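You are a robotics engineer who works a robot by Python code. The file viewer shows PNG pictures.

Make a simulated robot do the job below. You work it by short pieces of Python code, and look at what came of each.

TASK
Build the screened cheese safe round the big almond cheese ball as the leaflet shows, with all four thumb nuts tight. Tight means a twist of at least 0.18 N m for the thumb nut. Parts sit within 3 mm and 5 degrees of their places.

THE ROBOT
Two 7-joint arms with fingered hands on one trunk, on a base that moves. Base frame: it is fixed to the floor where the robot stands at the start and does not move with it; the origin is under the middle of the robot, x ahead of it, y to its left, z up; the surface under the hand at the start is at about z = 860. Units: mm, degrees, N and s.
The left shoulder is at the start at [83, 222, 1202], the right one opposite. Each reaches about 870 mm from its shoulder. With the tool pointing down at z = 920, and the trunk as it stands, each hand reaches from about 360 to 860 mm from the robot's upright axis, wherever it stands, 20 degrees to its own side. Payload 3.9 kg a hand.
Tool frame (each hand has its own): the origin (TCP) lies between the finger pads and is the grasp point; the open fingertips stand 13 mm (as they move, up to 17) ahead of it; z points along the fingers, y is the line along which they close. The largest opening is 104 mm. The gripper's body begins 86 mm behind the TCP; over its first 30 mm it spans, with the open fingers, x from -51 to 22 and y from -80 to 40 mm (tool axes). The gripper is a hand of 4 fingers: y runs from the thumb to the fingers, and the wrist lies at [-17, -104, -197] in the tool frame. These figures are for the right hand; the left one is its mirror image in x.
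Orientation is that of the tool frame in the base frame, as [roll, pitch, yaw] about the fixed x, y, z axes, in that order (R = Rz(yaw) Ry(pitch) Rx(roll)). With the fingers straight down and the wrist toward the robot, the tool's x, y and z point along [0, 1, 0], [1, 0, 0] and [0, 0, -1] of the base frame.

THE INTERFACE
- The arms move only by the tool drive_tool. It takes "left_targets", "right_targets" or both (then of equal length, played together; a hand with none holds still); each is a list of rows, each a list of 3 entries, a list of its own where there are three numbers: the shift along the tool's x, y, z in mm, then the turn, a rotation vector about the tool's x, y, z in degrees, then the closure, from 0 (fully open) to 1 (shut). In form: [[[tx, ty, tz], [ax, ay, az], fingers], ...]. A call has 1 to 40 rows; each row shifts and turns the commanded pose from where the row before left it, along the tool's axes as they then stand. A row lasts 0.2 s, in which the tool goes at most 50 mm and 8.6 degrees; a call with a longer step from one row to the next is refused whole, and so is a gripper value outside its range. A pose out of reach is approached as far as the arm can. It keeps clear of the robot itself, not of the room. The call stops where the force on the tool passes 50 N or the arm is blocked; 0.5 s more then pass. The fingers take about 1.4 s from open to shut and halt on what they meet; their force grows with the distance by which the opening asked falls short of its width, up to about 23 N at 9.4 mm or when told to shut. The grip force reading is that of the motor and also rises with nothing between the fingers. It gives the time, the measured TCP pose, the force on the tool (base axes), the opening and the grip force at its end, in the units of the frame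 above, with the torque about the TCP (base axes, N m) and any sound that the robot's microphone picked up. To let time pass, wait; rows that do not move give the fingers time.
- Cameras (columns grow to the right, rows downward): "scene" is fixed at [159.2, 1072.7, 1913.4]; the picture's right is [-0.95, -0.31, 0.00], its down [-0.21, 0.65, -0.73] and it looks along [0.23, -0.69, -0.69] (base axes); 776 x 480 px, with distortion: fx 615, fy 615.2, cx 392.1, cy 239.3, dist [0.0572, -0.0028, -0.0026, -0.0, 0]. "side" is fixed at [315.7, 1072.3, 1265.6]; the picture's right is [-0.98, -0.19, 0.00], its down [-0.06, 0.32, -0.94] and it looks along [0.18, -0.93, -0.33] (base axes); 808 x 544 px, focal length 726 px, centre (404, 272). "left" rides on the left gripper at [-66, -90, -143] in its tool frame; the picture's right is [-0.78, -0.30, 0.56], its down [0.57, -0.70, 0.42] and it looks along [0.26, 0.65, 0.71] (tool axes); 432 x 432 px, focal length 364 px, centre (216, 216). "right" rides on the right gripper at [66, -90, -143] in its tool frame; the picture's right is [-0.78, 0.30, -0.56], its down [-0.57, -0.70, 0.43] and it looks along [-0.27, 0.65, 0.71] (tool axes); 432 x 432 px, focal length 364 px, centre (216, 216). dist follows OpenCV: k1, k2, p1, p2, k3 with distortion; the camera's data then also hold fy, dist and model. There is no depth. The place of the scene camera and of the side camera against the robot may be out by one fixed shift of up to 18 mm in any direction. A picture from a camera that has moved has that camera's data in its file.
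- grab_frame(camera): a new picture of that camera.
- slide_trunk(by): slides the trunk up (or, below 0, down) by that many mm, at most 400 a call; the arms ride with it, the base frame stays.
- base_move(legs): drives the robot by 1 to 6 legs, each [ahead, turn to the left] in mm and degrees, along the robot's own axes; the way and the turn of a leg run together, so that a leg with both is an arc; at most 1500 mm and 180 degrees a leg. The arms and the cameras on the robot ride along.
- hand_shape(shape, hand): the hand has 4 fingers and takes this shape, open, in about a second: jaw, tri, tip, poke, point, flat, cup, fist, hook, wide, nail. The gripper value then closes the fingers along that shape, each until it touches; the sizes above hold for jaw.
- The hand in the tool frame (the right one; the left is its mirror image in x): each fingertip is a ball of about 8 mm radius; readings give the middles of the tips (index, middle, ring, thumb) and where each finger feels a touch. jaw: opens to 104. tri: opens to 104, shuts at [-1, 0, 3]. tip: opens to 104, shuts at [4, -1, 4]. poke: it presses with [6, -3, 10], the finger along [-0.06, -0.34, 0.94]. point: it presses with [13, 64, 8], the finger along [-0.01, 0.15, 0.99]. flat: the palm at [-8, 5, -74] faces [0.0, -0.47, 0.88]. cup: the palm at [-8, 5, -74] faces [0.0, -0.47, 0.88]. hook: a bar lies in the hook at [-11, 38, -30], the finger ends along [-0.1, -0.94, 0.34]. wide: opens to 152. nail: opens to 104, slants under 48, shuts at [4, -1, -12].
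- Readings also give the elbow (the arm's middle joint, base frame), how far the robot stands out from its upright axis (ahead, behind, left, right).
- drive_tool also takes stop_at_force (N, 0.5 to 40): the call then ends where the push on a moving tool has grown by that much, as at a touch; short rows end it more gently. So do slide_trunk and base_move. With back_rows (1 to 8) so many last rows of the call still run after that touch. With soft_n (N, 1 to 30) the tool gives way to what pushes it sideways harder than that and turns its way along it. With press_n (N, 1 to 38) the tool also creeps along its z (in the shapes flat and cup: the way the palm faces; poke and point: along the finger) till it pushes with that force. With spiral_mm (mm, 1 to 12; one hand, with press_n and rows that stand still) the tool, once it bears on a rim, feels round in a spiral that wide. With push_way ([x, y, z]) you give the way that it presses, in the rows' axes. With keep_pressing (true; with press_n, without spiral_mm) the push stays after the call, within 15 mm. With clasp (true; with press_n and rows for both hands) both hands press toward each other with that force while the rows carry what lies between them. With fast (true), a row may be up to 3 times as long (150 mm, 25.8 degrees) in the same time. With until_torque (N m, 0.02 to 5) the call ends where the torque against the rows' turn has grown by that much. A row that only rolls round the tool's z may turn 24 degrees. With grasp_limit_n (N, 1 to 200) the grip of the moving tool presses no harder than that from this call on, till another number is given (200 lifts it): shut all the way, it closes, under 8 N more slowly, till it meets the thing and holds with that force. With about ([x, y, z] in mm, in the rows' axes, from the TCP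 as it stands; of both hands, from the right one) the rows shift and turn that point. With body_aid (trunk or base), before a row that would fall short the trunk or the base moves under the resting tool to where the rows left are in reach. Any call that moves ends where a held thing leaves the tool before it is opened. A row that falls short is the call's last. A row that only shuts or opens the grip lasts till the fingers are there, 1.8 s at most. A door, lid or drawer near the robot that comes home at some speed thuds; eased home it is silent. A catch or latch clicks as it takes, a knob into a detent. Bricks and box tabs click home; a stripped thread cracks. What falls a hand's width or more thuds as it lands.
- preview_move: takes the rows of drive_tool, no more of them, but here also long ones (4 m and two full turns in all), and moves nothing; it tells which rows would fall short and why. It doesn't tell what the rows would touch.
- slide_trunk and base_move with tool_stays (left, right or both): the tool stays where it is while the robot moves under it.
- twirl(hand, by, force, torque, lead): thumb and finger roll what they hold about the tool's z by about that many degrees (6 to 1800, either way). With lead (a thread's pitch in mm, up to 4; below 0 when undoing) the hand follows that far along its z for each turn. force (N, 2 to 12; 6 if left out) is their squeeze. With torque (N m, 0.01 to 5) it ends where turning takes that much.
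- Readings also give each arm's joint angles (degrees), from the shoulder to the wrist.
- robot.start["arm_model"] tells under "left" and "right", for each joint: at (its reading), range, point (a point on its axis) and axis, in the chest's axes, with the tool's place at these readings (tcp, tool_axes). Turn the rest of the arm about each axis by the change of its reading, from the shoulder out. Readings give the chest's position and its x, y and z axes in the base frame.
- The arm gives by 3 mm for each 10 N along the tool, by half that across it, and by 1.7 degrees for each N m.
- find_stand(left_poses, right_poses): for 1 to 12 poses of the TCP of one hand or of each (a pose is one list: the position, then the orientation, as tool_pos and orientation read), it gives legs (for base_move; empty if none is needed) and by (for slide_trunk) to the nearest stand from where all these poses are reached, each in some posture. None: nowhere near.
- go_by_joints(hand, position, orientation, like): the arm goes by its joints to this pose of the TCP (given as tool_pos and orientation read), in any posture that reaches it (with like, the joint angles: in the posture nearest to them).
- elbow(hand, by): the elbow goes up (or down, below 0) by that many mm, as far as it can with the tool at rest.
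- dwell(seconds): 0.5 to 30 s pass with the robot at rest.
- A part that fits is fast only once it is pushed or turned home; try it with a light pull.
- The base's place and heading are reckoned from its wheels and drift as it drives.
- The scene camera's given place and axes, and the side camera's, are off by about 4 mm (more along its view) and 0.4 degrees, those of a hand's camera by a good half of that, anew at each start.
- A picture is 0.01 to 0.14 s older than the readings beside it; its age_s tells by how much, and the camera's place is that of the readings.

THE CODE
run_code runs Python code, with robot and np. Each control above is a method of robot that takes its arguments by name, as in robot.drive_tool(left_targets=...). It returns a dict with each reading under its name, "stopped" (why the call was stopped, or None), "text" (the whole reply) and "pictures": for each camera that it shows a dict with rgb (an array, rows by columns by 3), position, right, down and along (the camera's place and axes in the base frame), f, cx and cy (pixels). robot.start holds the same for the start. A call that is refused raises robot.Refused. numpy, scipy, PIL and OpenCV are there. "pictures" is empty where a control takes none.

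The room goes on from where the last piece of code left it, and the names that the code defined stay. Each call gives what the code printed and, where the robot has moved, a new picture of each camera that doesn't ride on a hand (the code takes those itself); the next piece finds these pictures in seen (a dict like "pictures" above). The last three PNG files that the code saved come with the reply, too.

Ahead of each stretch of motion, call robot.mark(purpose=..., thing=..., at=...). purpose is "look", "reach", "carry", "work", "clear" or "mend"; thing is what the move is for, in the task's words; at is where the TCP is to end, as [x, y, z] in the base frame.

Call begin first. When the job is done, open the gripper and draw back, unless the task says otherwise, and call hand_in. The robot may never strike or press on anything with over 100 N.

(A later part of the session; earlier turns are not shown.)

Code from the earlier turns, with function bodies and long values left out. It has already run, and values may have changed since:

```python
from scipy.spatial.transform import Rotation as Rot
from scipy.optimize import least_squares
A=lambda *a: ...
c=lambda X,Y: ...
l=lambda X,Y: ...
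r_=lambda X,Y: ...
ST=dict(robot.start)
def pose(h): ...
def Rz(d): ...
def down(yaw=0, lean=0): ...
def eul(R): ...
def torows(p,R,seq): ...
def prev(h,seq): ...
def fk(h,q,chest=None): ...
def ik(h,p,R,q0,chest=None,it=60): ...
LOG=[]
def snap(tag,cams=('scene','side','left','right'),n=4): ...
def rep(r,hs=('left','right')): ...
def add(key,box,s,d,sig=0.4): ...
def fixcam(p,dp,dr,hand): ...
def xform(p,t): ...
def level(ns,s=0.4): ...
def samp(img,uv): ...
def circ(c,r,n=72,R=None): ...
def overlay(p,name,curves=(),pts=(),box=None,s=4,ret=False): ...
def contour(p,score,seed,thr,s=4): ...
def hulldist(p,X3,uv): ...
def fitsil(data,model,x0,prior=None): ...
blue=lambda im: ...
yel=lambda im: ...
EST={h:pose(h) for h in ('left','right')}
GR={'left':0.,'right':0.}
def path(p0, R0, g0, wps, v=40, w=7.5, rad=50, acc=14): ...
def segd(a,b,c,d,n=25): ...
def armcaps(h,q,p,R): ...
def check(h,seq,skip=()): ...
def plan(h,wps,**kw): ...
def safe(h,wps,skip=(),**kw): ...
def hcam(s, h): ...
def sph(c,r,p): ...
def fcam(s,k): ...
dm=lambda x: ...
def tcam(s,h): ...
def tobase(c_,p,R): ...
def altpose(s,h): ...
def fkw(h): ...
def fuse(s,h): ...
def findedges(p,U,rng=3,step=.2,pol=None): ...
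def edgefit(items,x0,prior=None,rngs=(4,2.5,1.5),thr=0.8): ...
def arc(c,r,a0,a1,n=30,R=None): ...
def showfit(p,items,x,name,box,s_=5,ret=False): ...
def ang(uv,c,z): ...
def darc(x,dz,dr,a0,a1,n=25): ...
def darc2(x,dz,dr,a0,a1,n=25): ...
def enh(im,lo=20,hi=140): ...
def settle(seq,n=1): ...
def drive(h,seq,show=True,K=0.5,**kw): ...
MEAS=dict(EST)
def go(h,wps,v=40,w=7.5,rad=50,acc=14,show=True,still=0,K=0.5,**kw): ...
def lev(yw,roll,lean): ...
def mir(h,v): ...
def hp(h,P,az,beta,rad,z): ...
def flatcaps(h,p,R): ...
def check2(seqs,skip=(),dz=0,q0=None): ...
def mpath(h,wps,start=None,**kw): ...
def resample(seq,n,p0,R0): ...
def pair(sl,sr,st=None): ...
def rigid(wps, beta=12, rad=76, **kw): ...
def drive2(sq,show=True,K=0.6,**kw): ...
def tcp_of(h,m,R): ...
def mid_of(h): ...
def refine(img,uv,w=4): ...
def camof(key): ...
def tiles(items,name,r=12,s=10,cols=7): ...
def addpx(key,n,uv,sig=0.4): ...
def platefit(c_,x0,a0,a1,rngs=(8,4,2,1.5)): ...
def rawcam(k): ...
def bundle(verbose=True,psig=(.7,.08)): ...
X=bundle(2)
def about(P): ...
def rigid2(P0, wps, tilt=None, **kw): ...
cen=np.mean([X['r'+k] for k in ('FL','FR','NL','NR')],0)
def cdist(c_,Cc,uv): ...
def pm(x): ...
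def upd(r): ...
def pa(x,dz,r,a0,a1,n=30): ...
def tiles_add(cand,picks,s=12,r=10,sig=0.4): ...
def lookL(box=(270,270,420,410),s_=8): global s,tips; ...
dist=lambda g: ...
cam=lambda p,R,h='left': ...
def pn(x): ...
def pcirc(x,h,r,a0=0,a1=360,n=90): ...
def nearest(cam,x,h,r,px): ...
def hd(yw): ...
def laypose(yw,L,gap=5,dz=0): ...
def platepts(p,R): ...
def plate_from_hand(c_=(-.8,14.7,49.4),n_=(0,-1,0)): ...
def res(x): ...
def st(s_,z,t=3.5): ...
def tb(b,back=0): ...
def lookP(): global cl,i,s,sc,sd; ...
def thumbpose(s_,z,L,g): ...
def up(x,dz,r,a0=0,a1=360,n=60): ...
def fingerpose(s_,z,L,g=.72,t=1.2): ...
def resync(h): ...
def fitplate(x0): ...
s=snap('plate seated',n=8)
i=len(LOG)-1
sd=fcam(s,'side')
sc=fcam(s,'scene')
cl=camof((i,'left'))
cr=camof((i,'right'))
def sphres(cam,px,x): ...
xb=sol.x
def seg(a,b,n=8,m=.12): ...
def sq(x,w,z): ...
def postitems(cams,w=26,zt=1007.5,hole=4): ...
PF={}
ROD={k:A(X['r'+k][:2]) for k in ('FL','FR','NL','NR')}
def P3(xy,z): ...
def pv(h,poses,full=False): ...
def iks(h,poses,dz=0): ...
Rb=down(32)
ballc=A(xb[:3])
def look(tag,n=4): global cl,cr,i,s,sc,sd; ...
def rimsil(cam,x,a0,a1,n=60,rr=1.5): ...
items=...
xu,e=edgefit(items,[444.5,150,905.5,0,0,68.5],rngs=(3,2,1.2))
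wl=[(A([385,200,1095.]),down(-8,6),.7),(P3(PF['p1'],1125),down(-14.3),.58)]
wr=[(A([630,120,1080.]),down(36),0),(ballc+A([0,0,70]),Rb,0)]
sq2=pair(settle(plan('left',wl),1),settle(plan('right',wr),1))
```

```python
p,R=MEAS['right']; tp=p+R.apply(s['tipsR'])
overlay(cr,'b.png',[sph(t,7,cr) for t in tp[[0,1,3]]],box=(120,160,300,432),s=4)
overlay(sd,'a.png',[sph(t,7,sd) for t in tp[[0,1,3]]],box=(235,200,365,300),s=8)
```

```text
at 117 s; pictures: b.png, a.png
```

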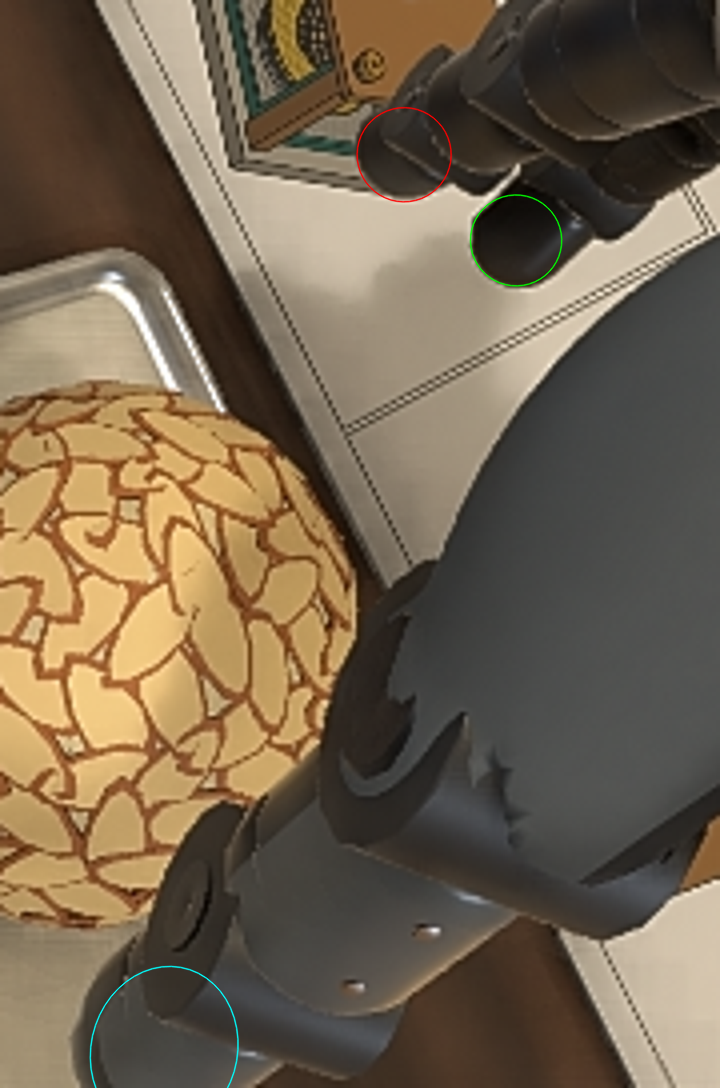

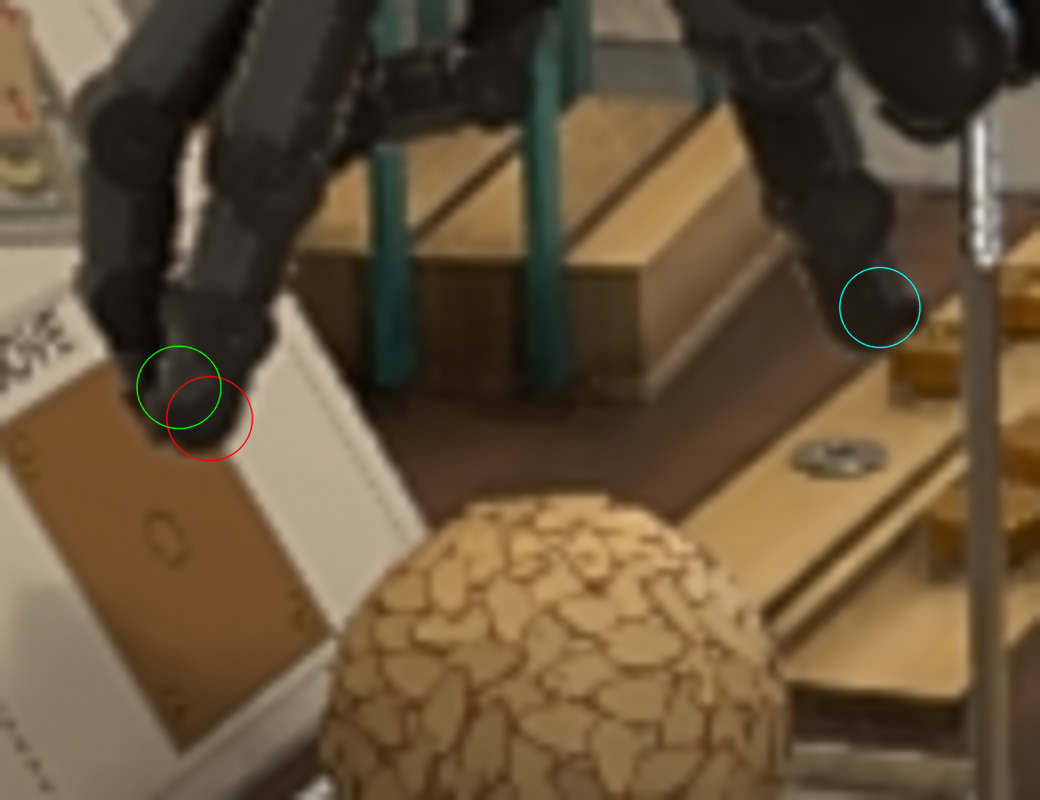

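```python
br=A([(191,830),(205,750),(260,680),(330,642),(400,640),(470,672),(520,745),(210,900),(270,962),(350,981)])/2.5
sol=least_squares(lambda x:np.r_[sphres(cr,br,x),(x[2]-897.8)/1,(x[3]-41.1)/.3],xb); xbr=sol.x; print(xbr,sol.fun.round(1))
tgt=A([xbr[0],xbr[1],xbr[2]-1.5])+Rb.apply([-.3,0,0])   # tips (z +3.5) 5 mm below the equator
robot.mark(purpose='reach',thing='almond cheese ball',at=tgt.round().tolist())
r=go('right',[(tgt+A([0,0,25]),Rb,0),(tgt,Rb,.03)],v=22,acc=9,rad=10,show=False)
r=robot.drive_tool(right_targets=[[[0,0,0],[0,0,0],.4]],grasp_limit_n=12); GR['right']=.4; rep(r,('right',)); print(ST['right_fingertips'])
look('ball held'); overlay(cr,'b.png',[sph(xbr[:3],xbr[3],cr)],s=2.5); overlay(sd,'a.png',[sph(xb[:3],xb[3],sd)],box=(235,220,365,340),s=8)
```

```text
[638.5 163.9 897.8  41.1] [ 0.1  0.1 -0.6  0.   0.1  0.2 -0.   0.3  0.1 -0.5 -0.  -0.1]
t 120.3 stopped: stopped in row 1 (right hand): the held thing left the tool; the commanded pose is now the measured one
  right [639.9, 163.4, 897.5] [179.8, 0.6, 122.3] F [0.1, 0.0, -0.2] T [0.0, -0.05, -0.02] w 76.7 g 12.2 el [315.7, -110.2, 1240.1] q [34.4, 6.7, -44.3, 42.1, 6.9, -32.2, 38.7]
    left_mean force : [-0.24, -0.33, -0.28]
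    right_mean force : [-0.19, 0.32, 0.33]
    right_touch : [[9.2, 36.9, 4.3], [-9.4, 35.8, 4.4], None, [-0.4, -39.9, 2.2]]
    right joints allow a turn about the tool's z of : [40.0, -30.0]
    stopped in row 1 (right hand) : the held thing left the tool; the commanded pose is now the measured one
[[10.9, 41.2, 3.2], [-10.9, 42.6, 3.8], [-29.9, -7.4, -60.2], [-1.3, -45.7, 3.5]]
at 120 s; pictures: scene, side, b.png, a.png
```

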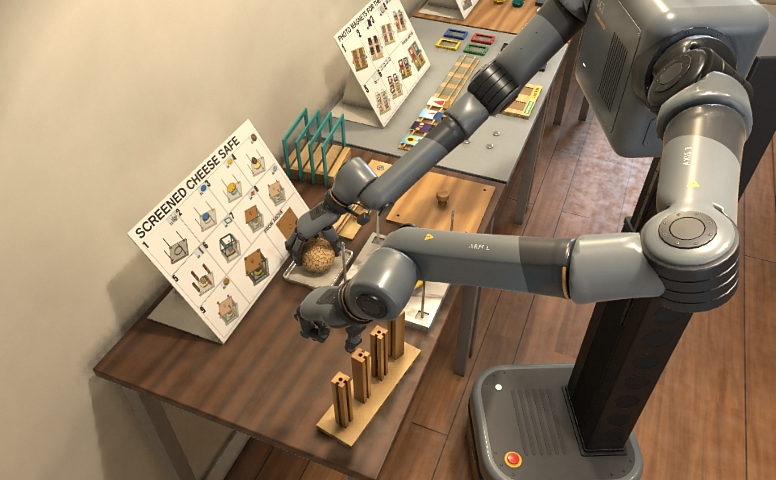

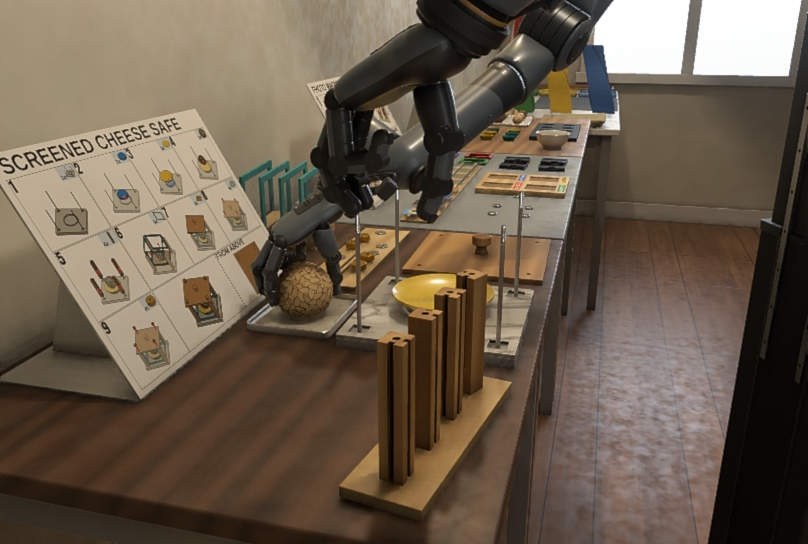

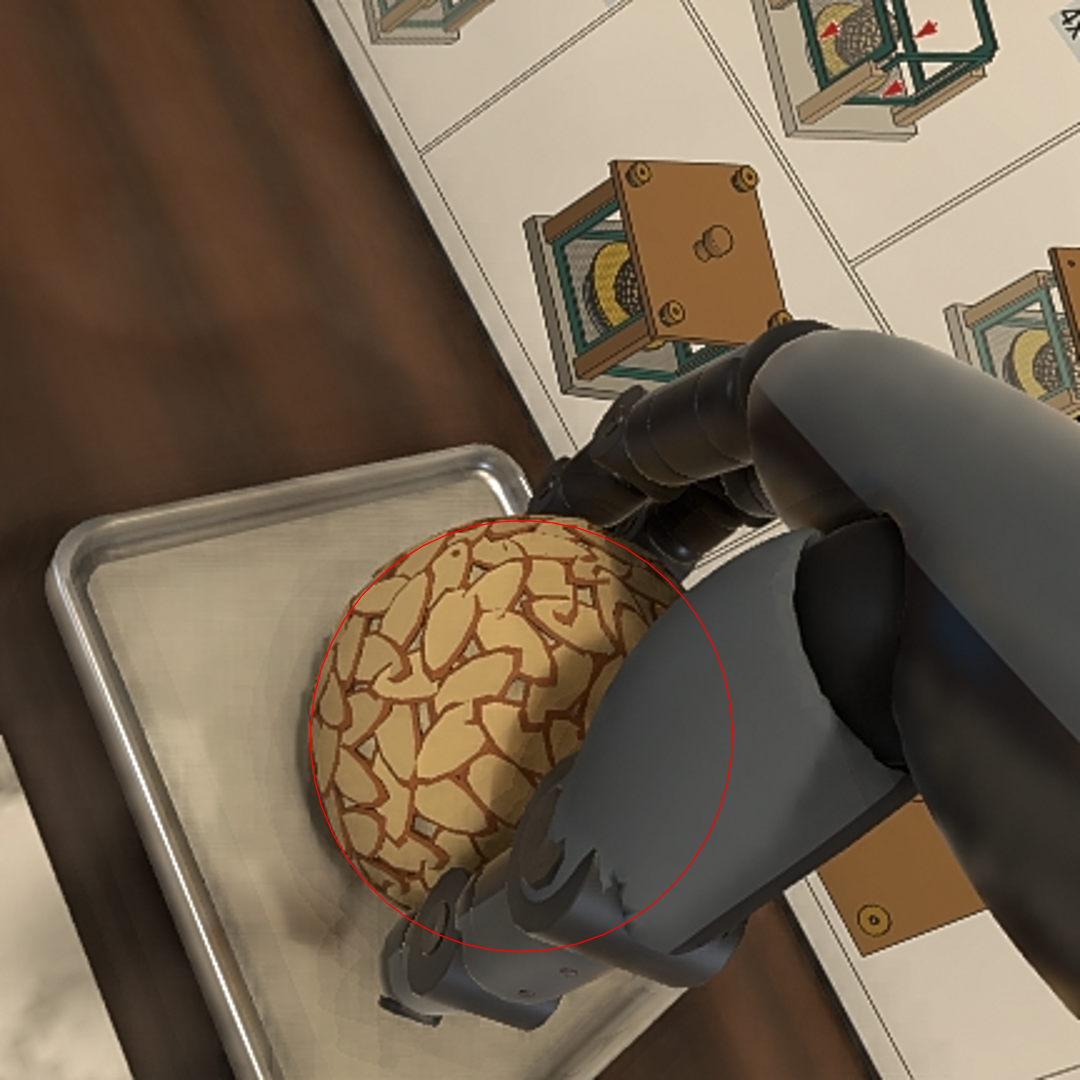

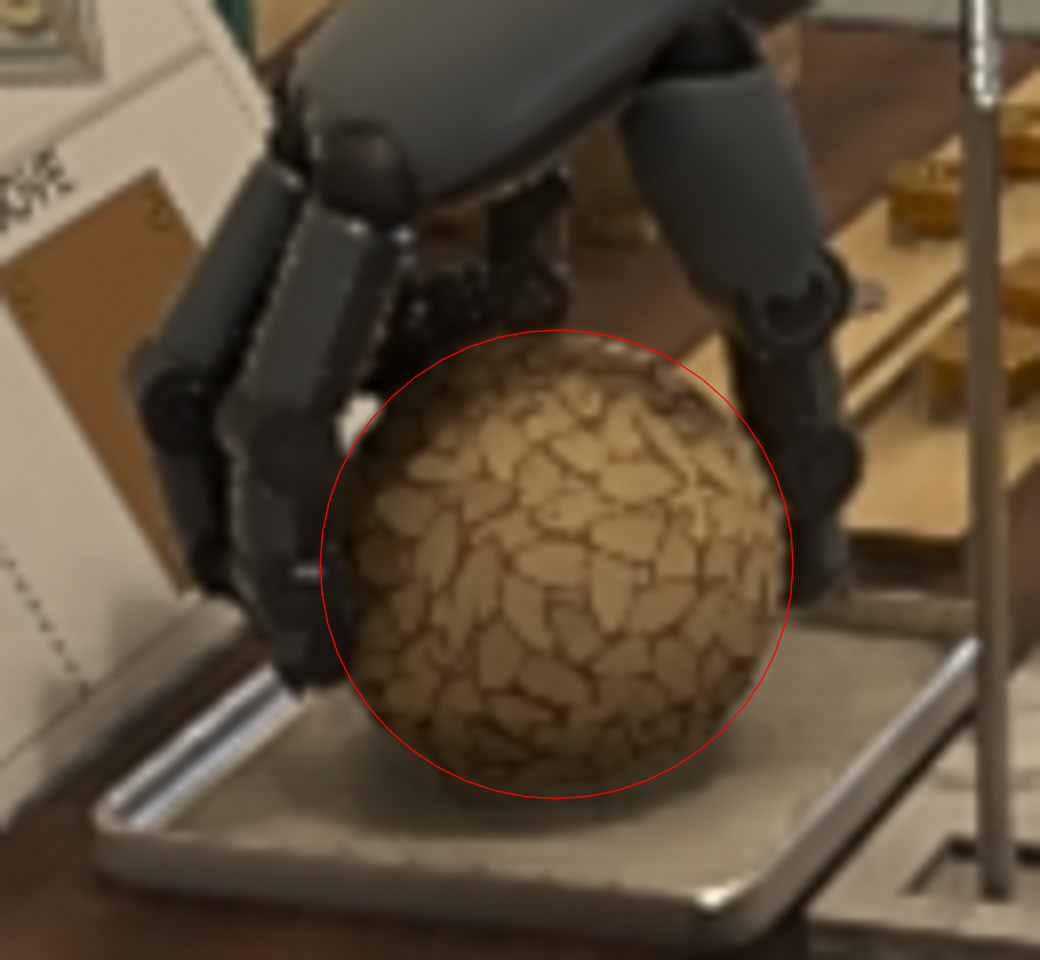

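```python
resync('right'); p0,R0=EST['right']; print(p0,eul(R0))
Rb2=Rz(4)*R0
bt=R0.inv().apply(A([637.8,163.2,897.8])-p0); print('ball in tool',bt)
pl=A([445.0,150,898.8+35.5+8])-Rb2.apply(bt)
wps=[(p0+A([0,0,45]),R0,.4),(A([590,152,980.]),R0,.4),(A([pl[0]+15,pl[1],980.]),Rb2,.4),(pl,Rb2,.4)]
if safe('right',wps,v=28,rad=30,acc=8):
    robot.mark(purpose='carry',thing='almond cheese ball',at=(pl-A([0,0,8])).round().tolist())
    r=go('right',wps,v=28,rad=30,acc=8,still=1)
    look('ball over plate'); p,R=MEAS['right']; bc_=p+R.apply(bt); print(bc_, ST['right_fingertips'])
    overlay(cr,'b.png',[sph(bc_,41.1,cr),up(xu,0,69.7)],s=2.5); overlay(sd,'a.png',[sph(bc_,41.1,sd),up(xu,0,69.7)],box=(370,215,520,335),s=7)
```

```text
[639.5 163.6 897.1] [179.85056824310834, 0.5067627202888343, 122.27734310645666]
ball in tool [ 0.6 -1.6 -0.7]
check ({'upper': (215, 'rodNR'), 'fore': (35, 'rodFR'), 'hand': (40, 'rodFR'), 'cam': (33, 'rodFL')}, np.float64(0.2), array([  4.,  17., -51.,  93., -12., -54.,  45.])) every row is in reach
t 123.6 stopped: None
  right [445.3, 149.6, 942.0] [179.9, 0.4, 126.1] F [-0.5, -0.4, -2.2] T [0.0, 0.01, 0.0] w 77.3 g 12.0 el [196.8, -225.7, 1183.6] q [3.7, 16.2, -50.4, 93.2, -12.5, -54.3, 44.8]
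    right_touch : [[9.0, 37.3, 4.4], [-9.5, 35.6, 3.9], None, [0.2, -40.4, 2.2]]
    right joints allow a turn about the tool's z of : [50.0, -230.0]
  fused [444.3  150.05 941.61] meas-target [-2.36 -0.46  0.04] [ 0.13  0.18 -0.23] rows 15
[442.6 149.5 942.3] [[10.9, 41.2, 3.2], [-10.9, 42.6, 3.8], [-29.6, -4.1, -64.2], [-0.3, -45.9, 4.4]]
at 124 s; pictures: scene, side, b.png, a.png
```

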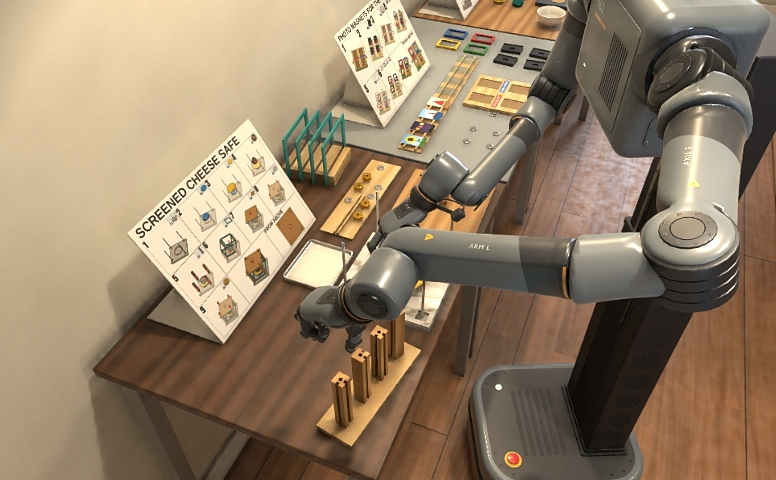

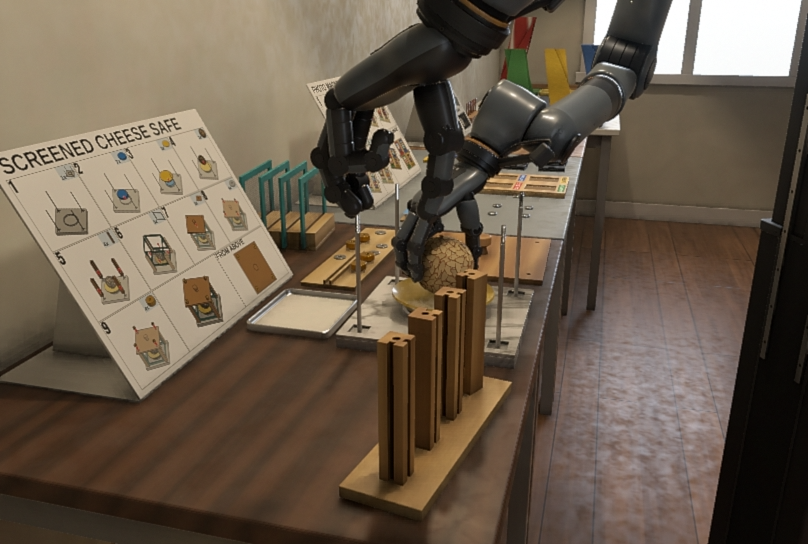

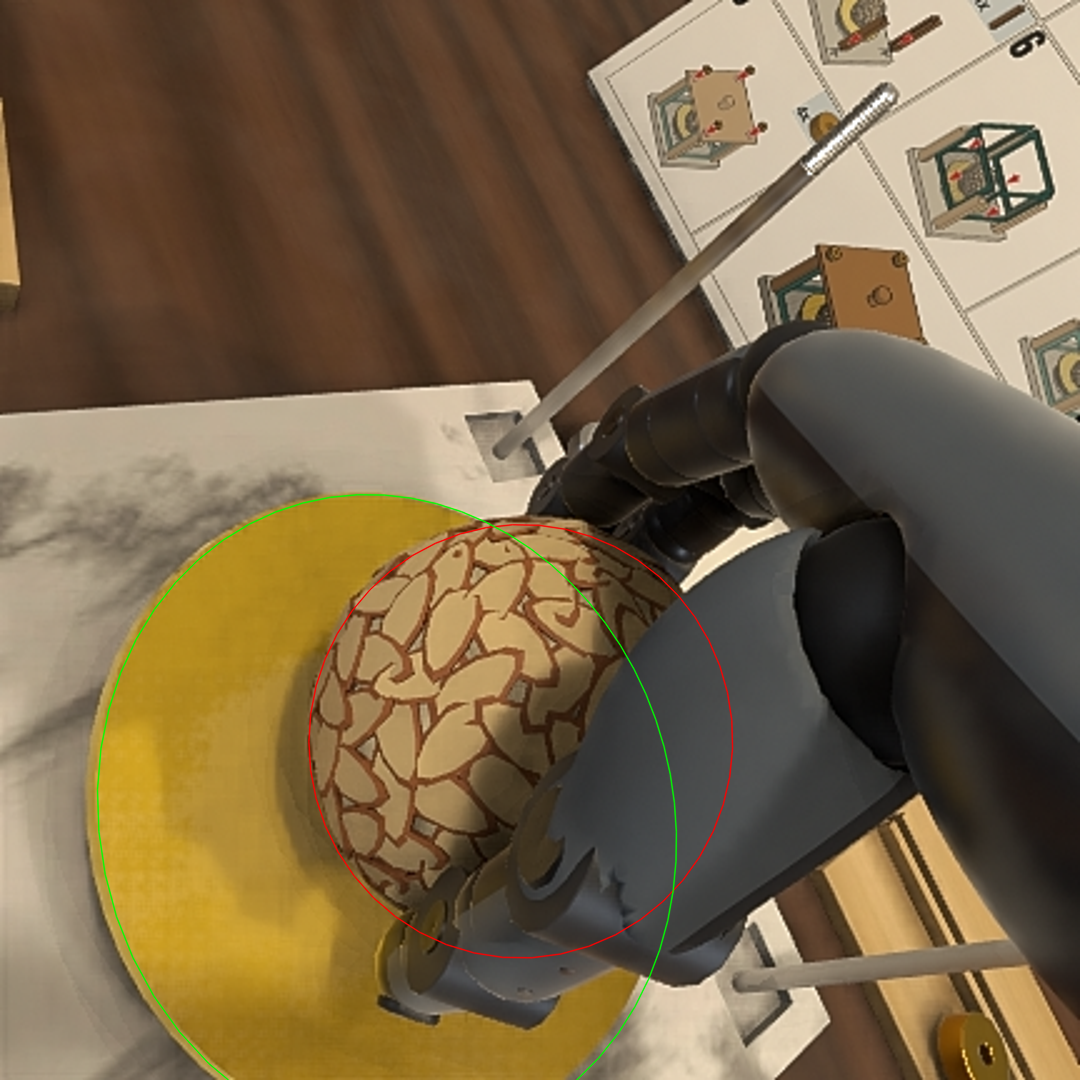

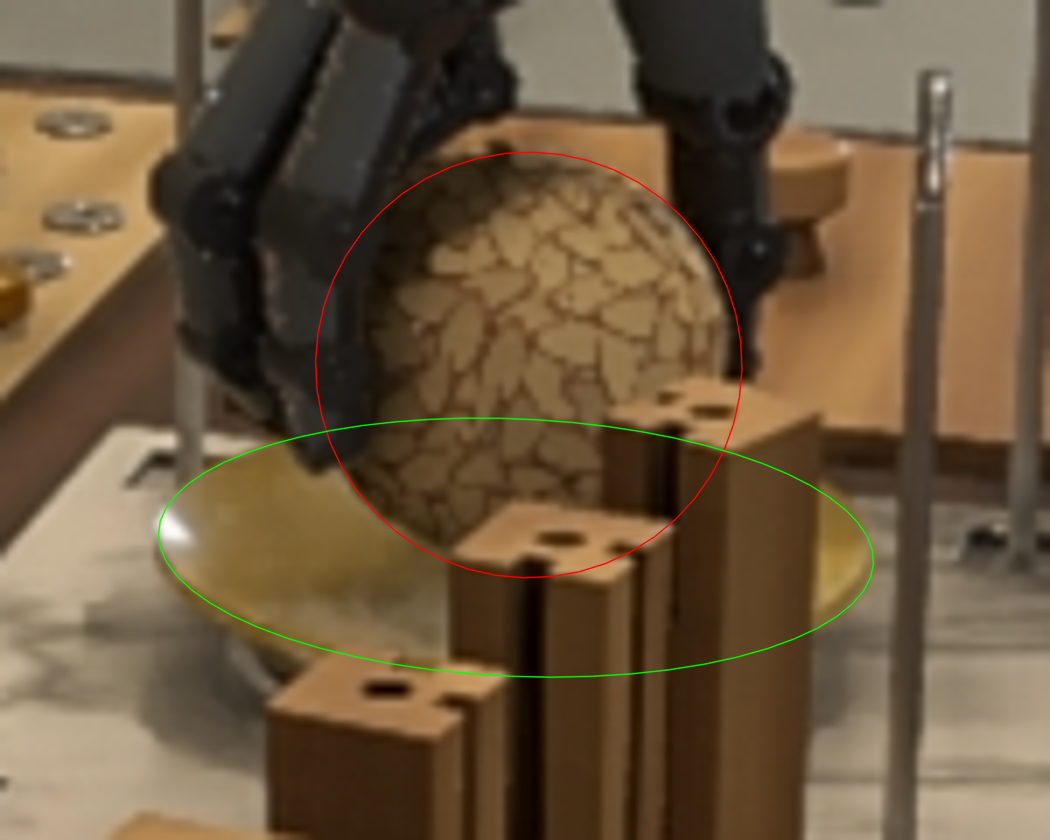

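```python
def moved(cam,x,piv):
    R=Rot.from_rotvec(np.radians(x[3:6])); q=dict(cam)
    q['position']=piv+R.apply(A(cam['position'])-piv)+A(x[:3])
    for k in ('right','down','along'): q[k]=R.apply(cam[k])
    return q
def cylsil(cam,a,b,r,side,n=20,t0=0,t1=1):
    t=np.linspace(t0,t1,n)[:,None]; P=A(a)*(1-t)+A(b)*t; u=np.cross(A(b)-A(a),P-cam['position']); u/=np.linalg.norm(u,axis=1)[:,None]
    return P+side*r*u
def rodf(cam,k,z0=882,z1=1025,r=3.0,n=24):
    a=A(X['b'+k]); b=A(X['r'+k]); t0=(z0-a[2])/(b[2]-a[2]); t1=(z1-a[2])/(b[2]-a[2])
    return [cylsil(cam,a,b,r,sg,n,t0,t1) for sg in (-1,1)]
def register(h,cam,feats,ts=2.5,rs=.2,rngs=(5,2.5,1.5)):
    # feats: list of world polylines; returns correction x of the hand pose (about TCP) and corrected camera
    piv=MEAS[h][0]; inv=lambda x,P:piv+Rot.from_rotvec(np.radians(x[3:6])).inv().apply(P-piv-A(x[:3]))
    items=[(cam,(lambda P:lambda x:inv(x,P))(P)) for P in feats]
    x,e=edgefit(items,np.zeros(6),prior=lambda x:np.r_[x[:3]/ts,x[3:]/rs]*.6,rngs=rngs)
    return x,e,moved(cam,x,piv)
feats=rodf(cr,'FL',890,1000)+rodf(cr,'FR',882,990)+[rimsil(cr,xu,50,215),seg(X['sFL'],X['sNL'],30,.05)[:20]]
x,e,cr2=register('right',cr,feats); print(x,e,edgefit.sd)
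bh=A([(309,760),(316,690),(350,603),(400,557),(460,522),(520,514),(590,520),(670,580),(335,850),(390,903)])/2.5
pT=MEAS['right'][0]+x[:3]
sol=least_squares(lambda y:np.r_[sphres(cr2,bh,y),(y[2]-(pT[2]+.7))/1,(y[3]-41.1)/.5],np.r_[pT,41]); yb=sol.x; print(yb,sol.fun.round(1))
overlay(cr2,'b.png',[np.vstack([f,f[::-1]]) for f in feats]+[sph(yb[:3],yb[3],cr2)],s=2.5); overlay(sd,'a.png',[sph(yb[:3],yb[3],sd),up(xu,0,69.7)],box=(370,215,520,335),s=7)
```

```text
[ 0.8 -1.6  3.5 -0.1  0.4  0.7] 0.24664014008434154 [0.1 0.2 0.4 0.1 0.2 0.1]
[444.9 149.  945.6  41. ] [ 0.1 -0.7  0.1 -0.5  0.3 -0.   0.8 -1.   0.7 -0.5 -0.1 -0.3]
at 124 s; pictures: b.png, a.png
```

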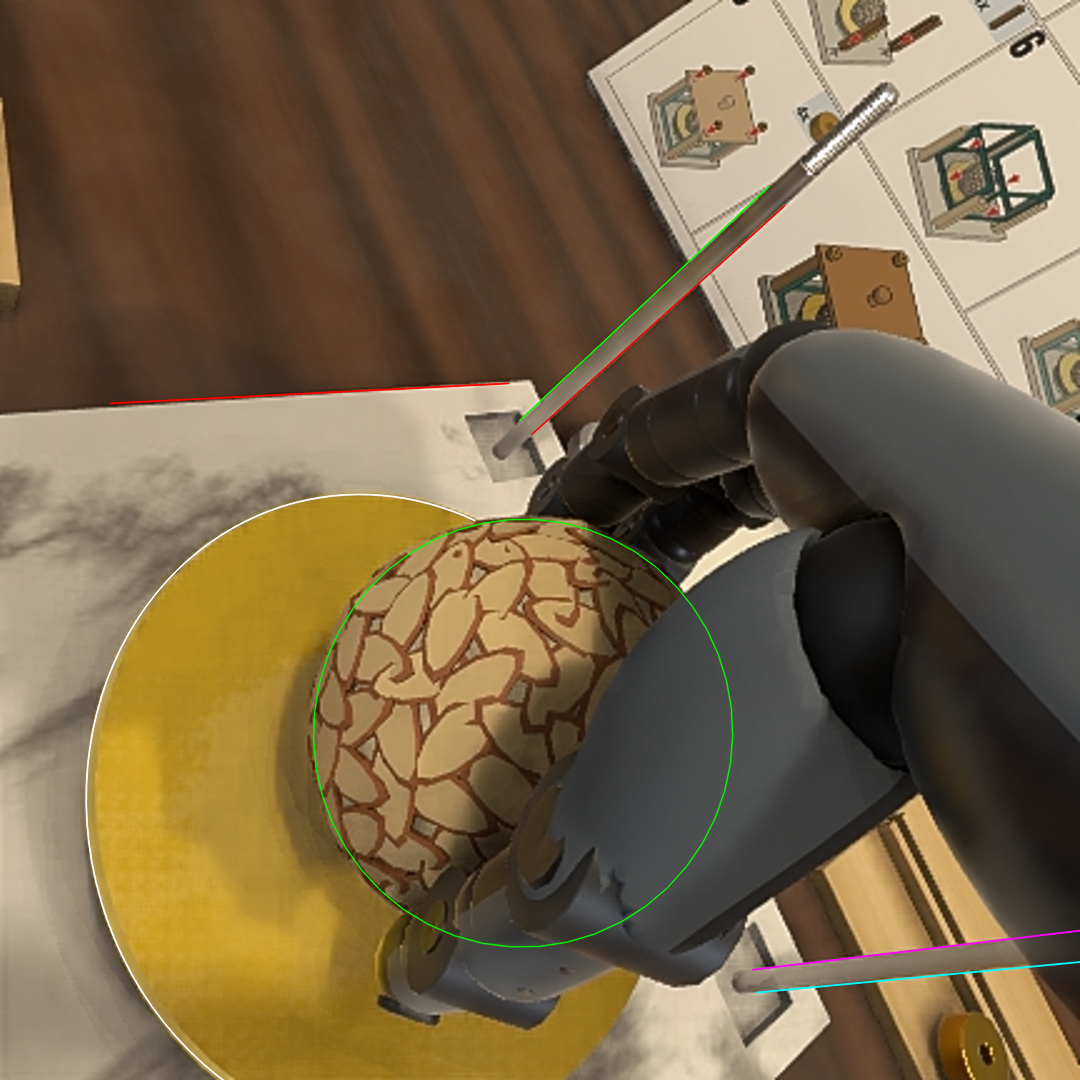

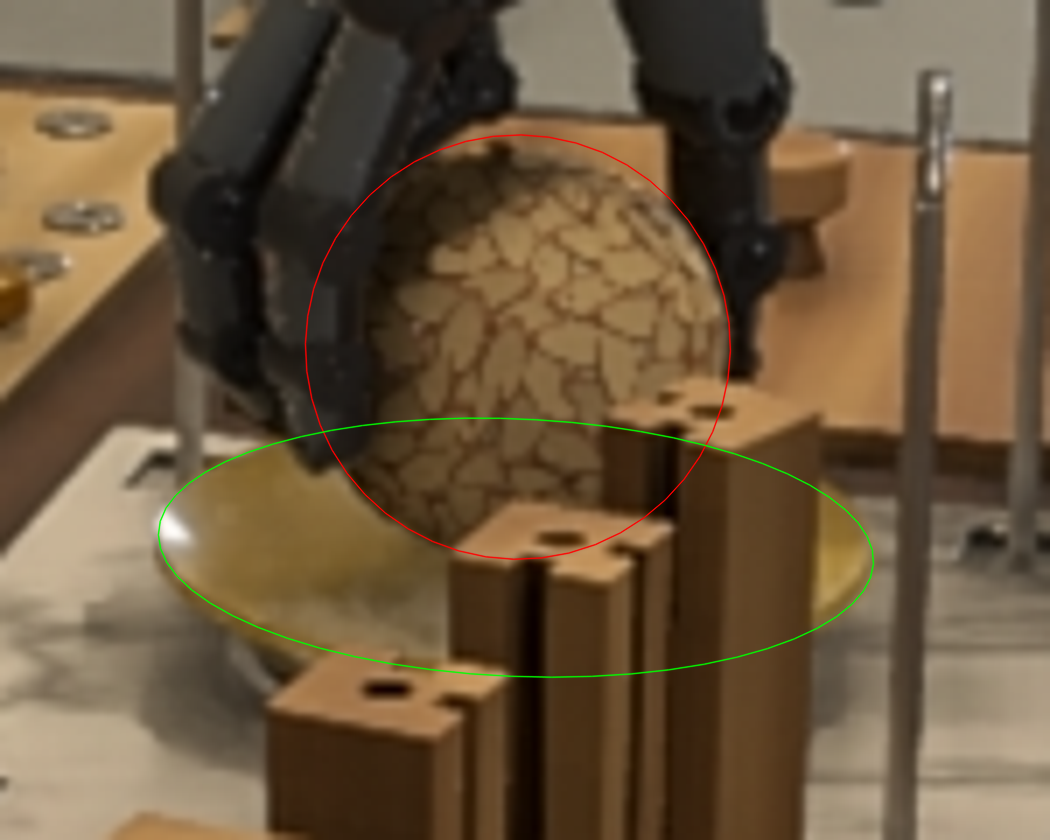

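```python
p0=MEAS['right'][0]; EST['right']=MEAS['right']; R0=EST['right'][1]
robot.mark(purpose='carry',thing='almond cheese ball',at=(p0+A([0,.7,-9])).round().tolist())
seq=[(p0+A([0,.7*min(1,k/2),-z]),R0,.4) for k,z in enumerate([2.5,5,6.5,8,9.2,10.4,11.6,12.8,14],1)]
r=drive('right',seq,stop_at_force=3)
look('ball down'); overlay(sd,'a.png',[sph(A([445,150,934.3]),41.1,sd),up(xu,0,69.7)],box=(370,215,520,335),s=7); overlay(cr,'b.png',[],s=2)
```

```text
t 125.9 stopped: stopped in row 9 (right hand): the force on the tool changed by as much as was asked; the commanded pose now lies on the row's line, as far along as the tool got
  right [446.4, 151.7, 932.2] [179.9, 0.4, 126.1] F [-0.1, 0.6, -1.0] T [-0.01, -0.04, 0.06] w 77.2 g 11.8 el [202.4, -220.4, 1183.7] q [4.0, 15.6, -50.4, 90.7, -13.0, -52.5, 45.3]
    right_touch : [[8.9, 37.3, 3.7], [-9.4, 36.1, 3.8], None, [0.5, -40.9, 0.5]]
    right joints allow a turn about the tool's z of : [50.0, -220.0]
    stopped in row 9 (right hand) : the force on the tool changed by as much as was asked; the commanded pose now lies on the row's line, as far along as the tool got
  fused [445.97 151.84 932.12] meas-target [1.66 1.09 4.51] [-0.06 -0.    0.09] rows 9
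at 126 s; pictures: scene, side, a.png, b.png
```

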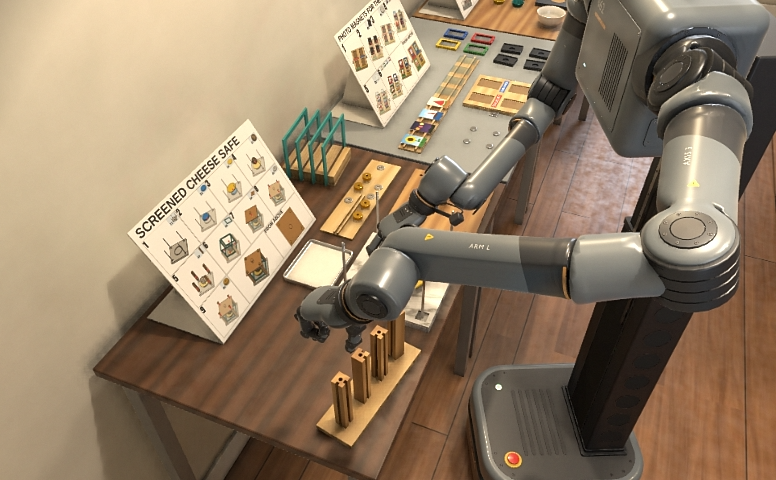

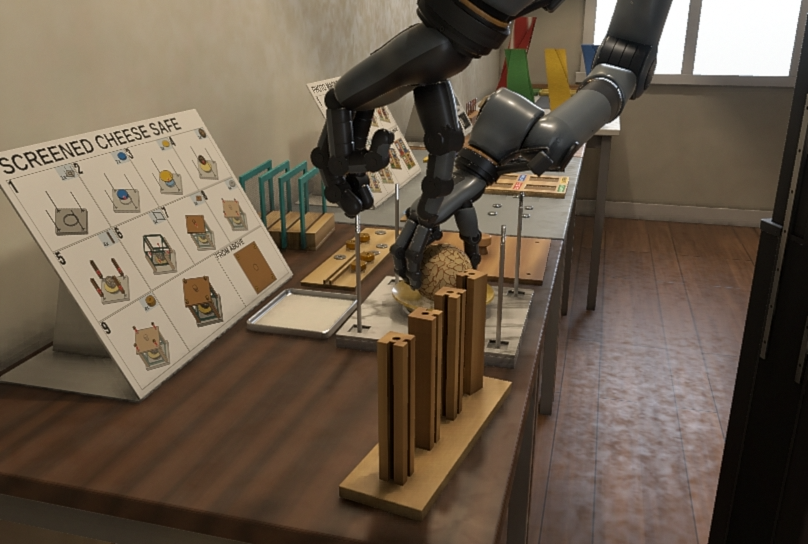

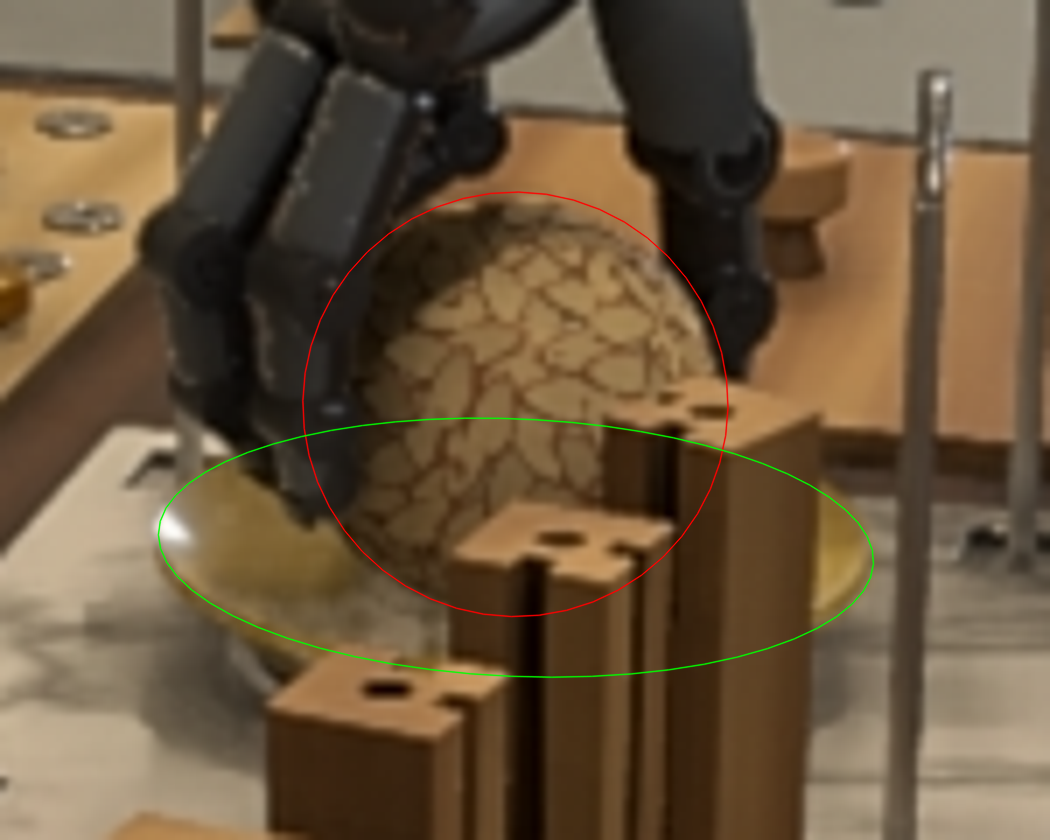

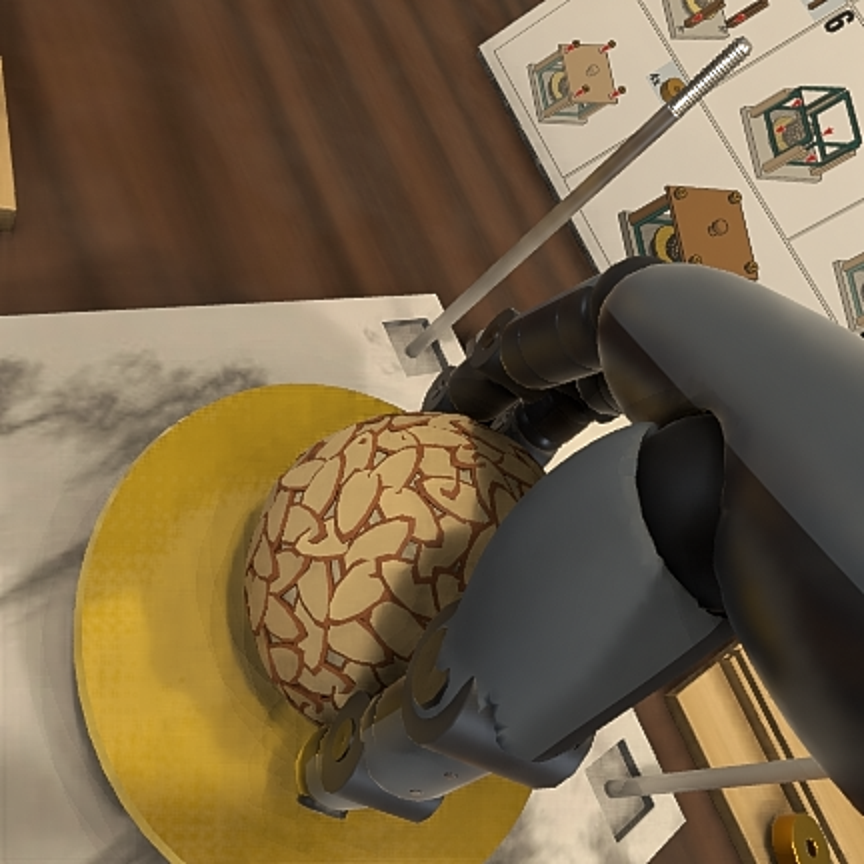

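```python
feats=rodf(cr,'FL',890,1000)+rodf(cr,'FR',882,960)+[rimsil(cr,xu,55,215),seg(X['sFL'],X['sNL'],30,.05)[:20]]
x,e,cr2=register('right',cr,feats,rs=.08); print(x,e,edgefit.sd)
bsd=A([(440,210),(500,203),(560,208),(640,243),(700,320),(350,528),(400,577)])/7+A([370,215])
sol=least_squares(lambda y:np.r_[sphres(cr2,bh,y),sphres(sd,bsd,y)*.7,(y[3]-41.1)/.5],np.r_[446,150,933,41]); yb=sol.x; print(yb,sol.fun.round(1))
overlay(cr2,'b.png',[np.vstack([f,f[::-1]]) for f in feats]+[sph(yb[:3],yb[3],cr2)],s=2.5); overlay(sd,'a.png',[sph(yb[:3],yb[3],sd),up(xu,0,69.7)],box=(370,215,520,335),s=7)
```

```text
[ 0.8 -1.9  2.  -0.   0.1  0.3] 0.24183930029218534 [0.1 0.1 0.4 0.1 0.2 0.1]
[446.1 151.  934.5  40.5] [-0.1 -0.9 -0.1 -0.6  0.3  0.2  1.2 -0.3  0.8 -0.2 -0.4 -1.  -0.8 -0.2 -0.1 -1.1 -0.7 -1.3]
at 126 s; pictures: b.png, a.png
```

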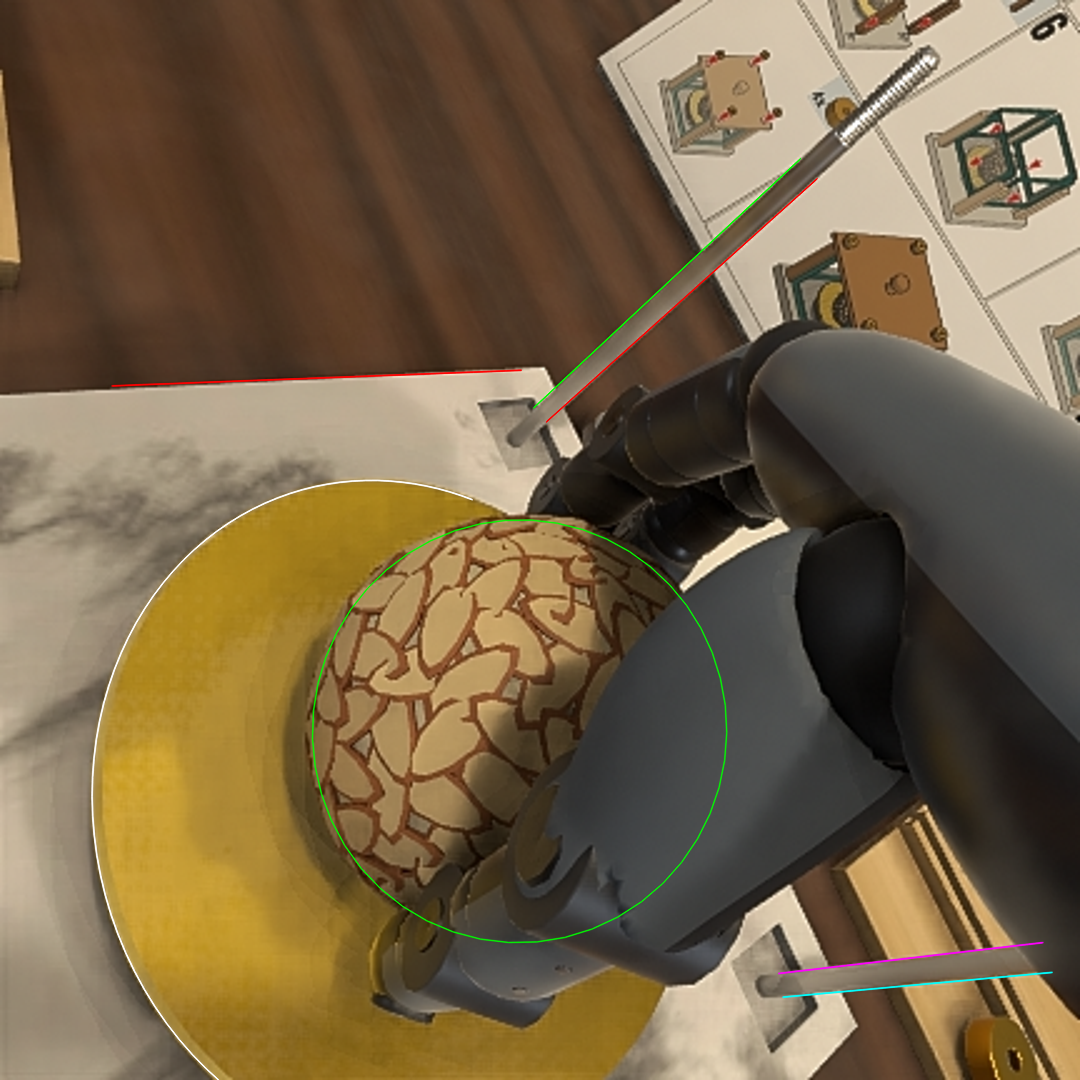

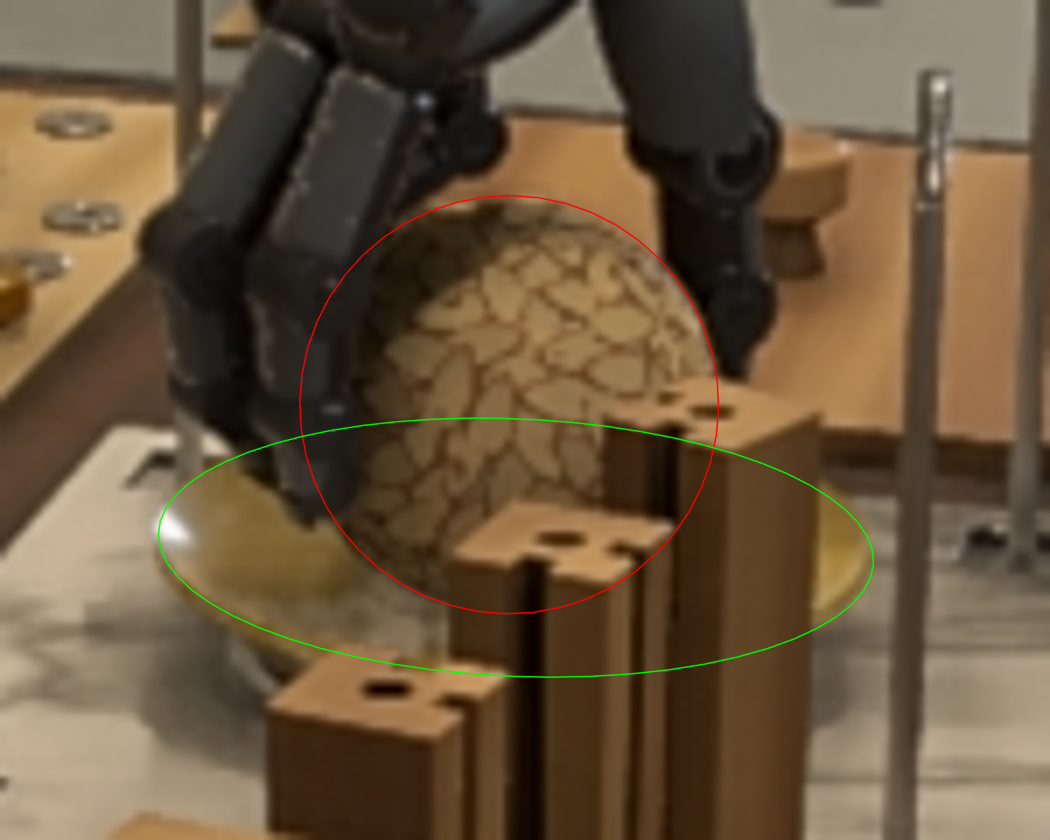

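```python
p0,R0=EST['right']
seq=[(p0+A([-.6,-.5,.7]),R0,.4),(p0+A([-1.1,-.9,.5]),R0,.4),(p0+A([-1.1,-.9,-.6]),R0,.4),(p0+A([-1.1,-.9,-.7]),R0,.4)]
robot.mark(purpose='carry',thing='almond cheese ball',at=seq[-1][0].round().tolist())
r=drive('right',seq,K=0,show=False)
p0,R0=EST['right']
wps=[(p0+A([0,0,70]),R0,.08),(A([480,110,1090.]),down(30),.2),(A([700,-170,1090.]),down(2),.6)]
robot.mark(purpose='clear',thing='almond cheese ball',at=wps[-1][0].round().tolist())
r=drive('right',[(p0,R0,.27),(p0,R0,.2),(p0,R0,.14),(p0,R0,.08)],K=0)
if safe('right',wps):
    r=go('right',wps,K=.3,still=1)
look('ball placed',8)
overlay(sd,'a.png',[sph(A([445,150,933.5]),41.1,sd),up(xu,0,69.7)],box=(370,215,520,335),s=7); overlay(cr,'b.png',[],s=2.5)
overlay(cl,'c.png',[np.array(sq(PF[k],24,1007.4)) for k in PF],s=2.5)
```

```text
t 129.1 stopped: None
  right [445.9, 151.6, 932.2] [179.9, 0.4, 126.1] F [1.0, 0.7, 0.2] T [-0.01, -0.03, 0.03] w 93.5 g 0.1 el [199.1, -222.6, 1182.8] q [4.0, 15.5, -50.4, 90.7, -13.0, -52.5, 45.3]
    left_mean force : [0.02, -0.02, 0.09]
    right_mean force : [0.13, 0.15, -0.39]
    right joints allow a turn about the tool's z of : [50.0, -220.0]
  fused [445.23 151.05 932.34] meas-target [0.36 0.12 0.92] [ 0.03  0.02 -0.07] rows 4
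check ({'upper': (297, 'rodNR'), 'fore': (61, 'rodNR'), 'hand': (41, 'rodNR'), 'cam': (71, 'rodNR')}, np.float64(0.1), array([  9.,  36.,  -7.,  96.,  17., -68.,  33.])) every row is in reach
t 133.1 stopped: None
  right [699.2, -172.8, 1092.8] [-180.0, 0.2, 92.0] F [-0.2, 0.3, -0.4] T [-0.05, -0.02, 0.02] w 41.3 g 0.1 el [272.3, -308.5, 1235.4] q [8.8, 35.6, -6.8, 96.6, 17.3, -68.0, 32.9]
    right joints allow a turn about the tool's z of : [130.0, -120.0]
  fused [ 698.41 -171.78 1092.43] meas-target [-1.59 -1.78  2.43] [-0.19  0.07 -0.03] rows 18
at 133 s; pictures: scene, side, a.png, b.png, c.png
```

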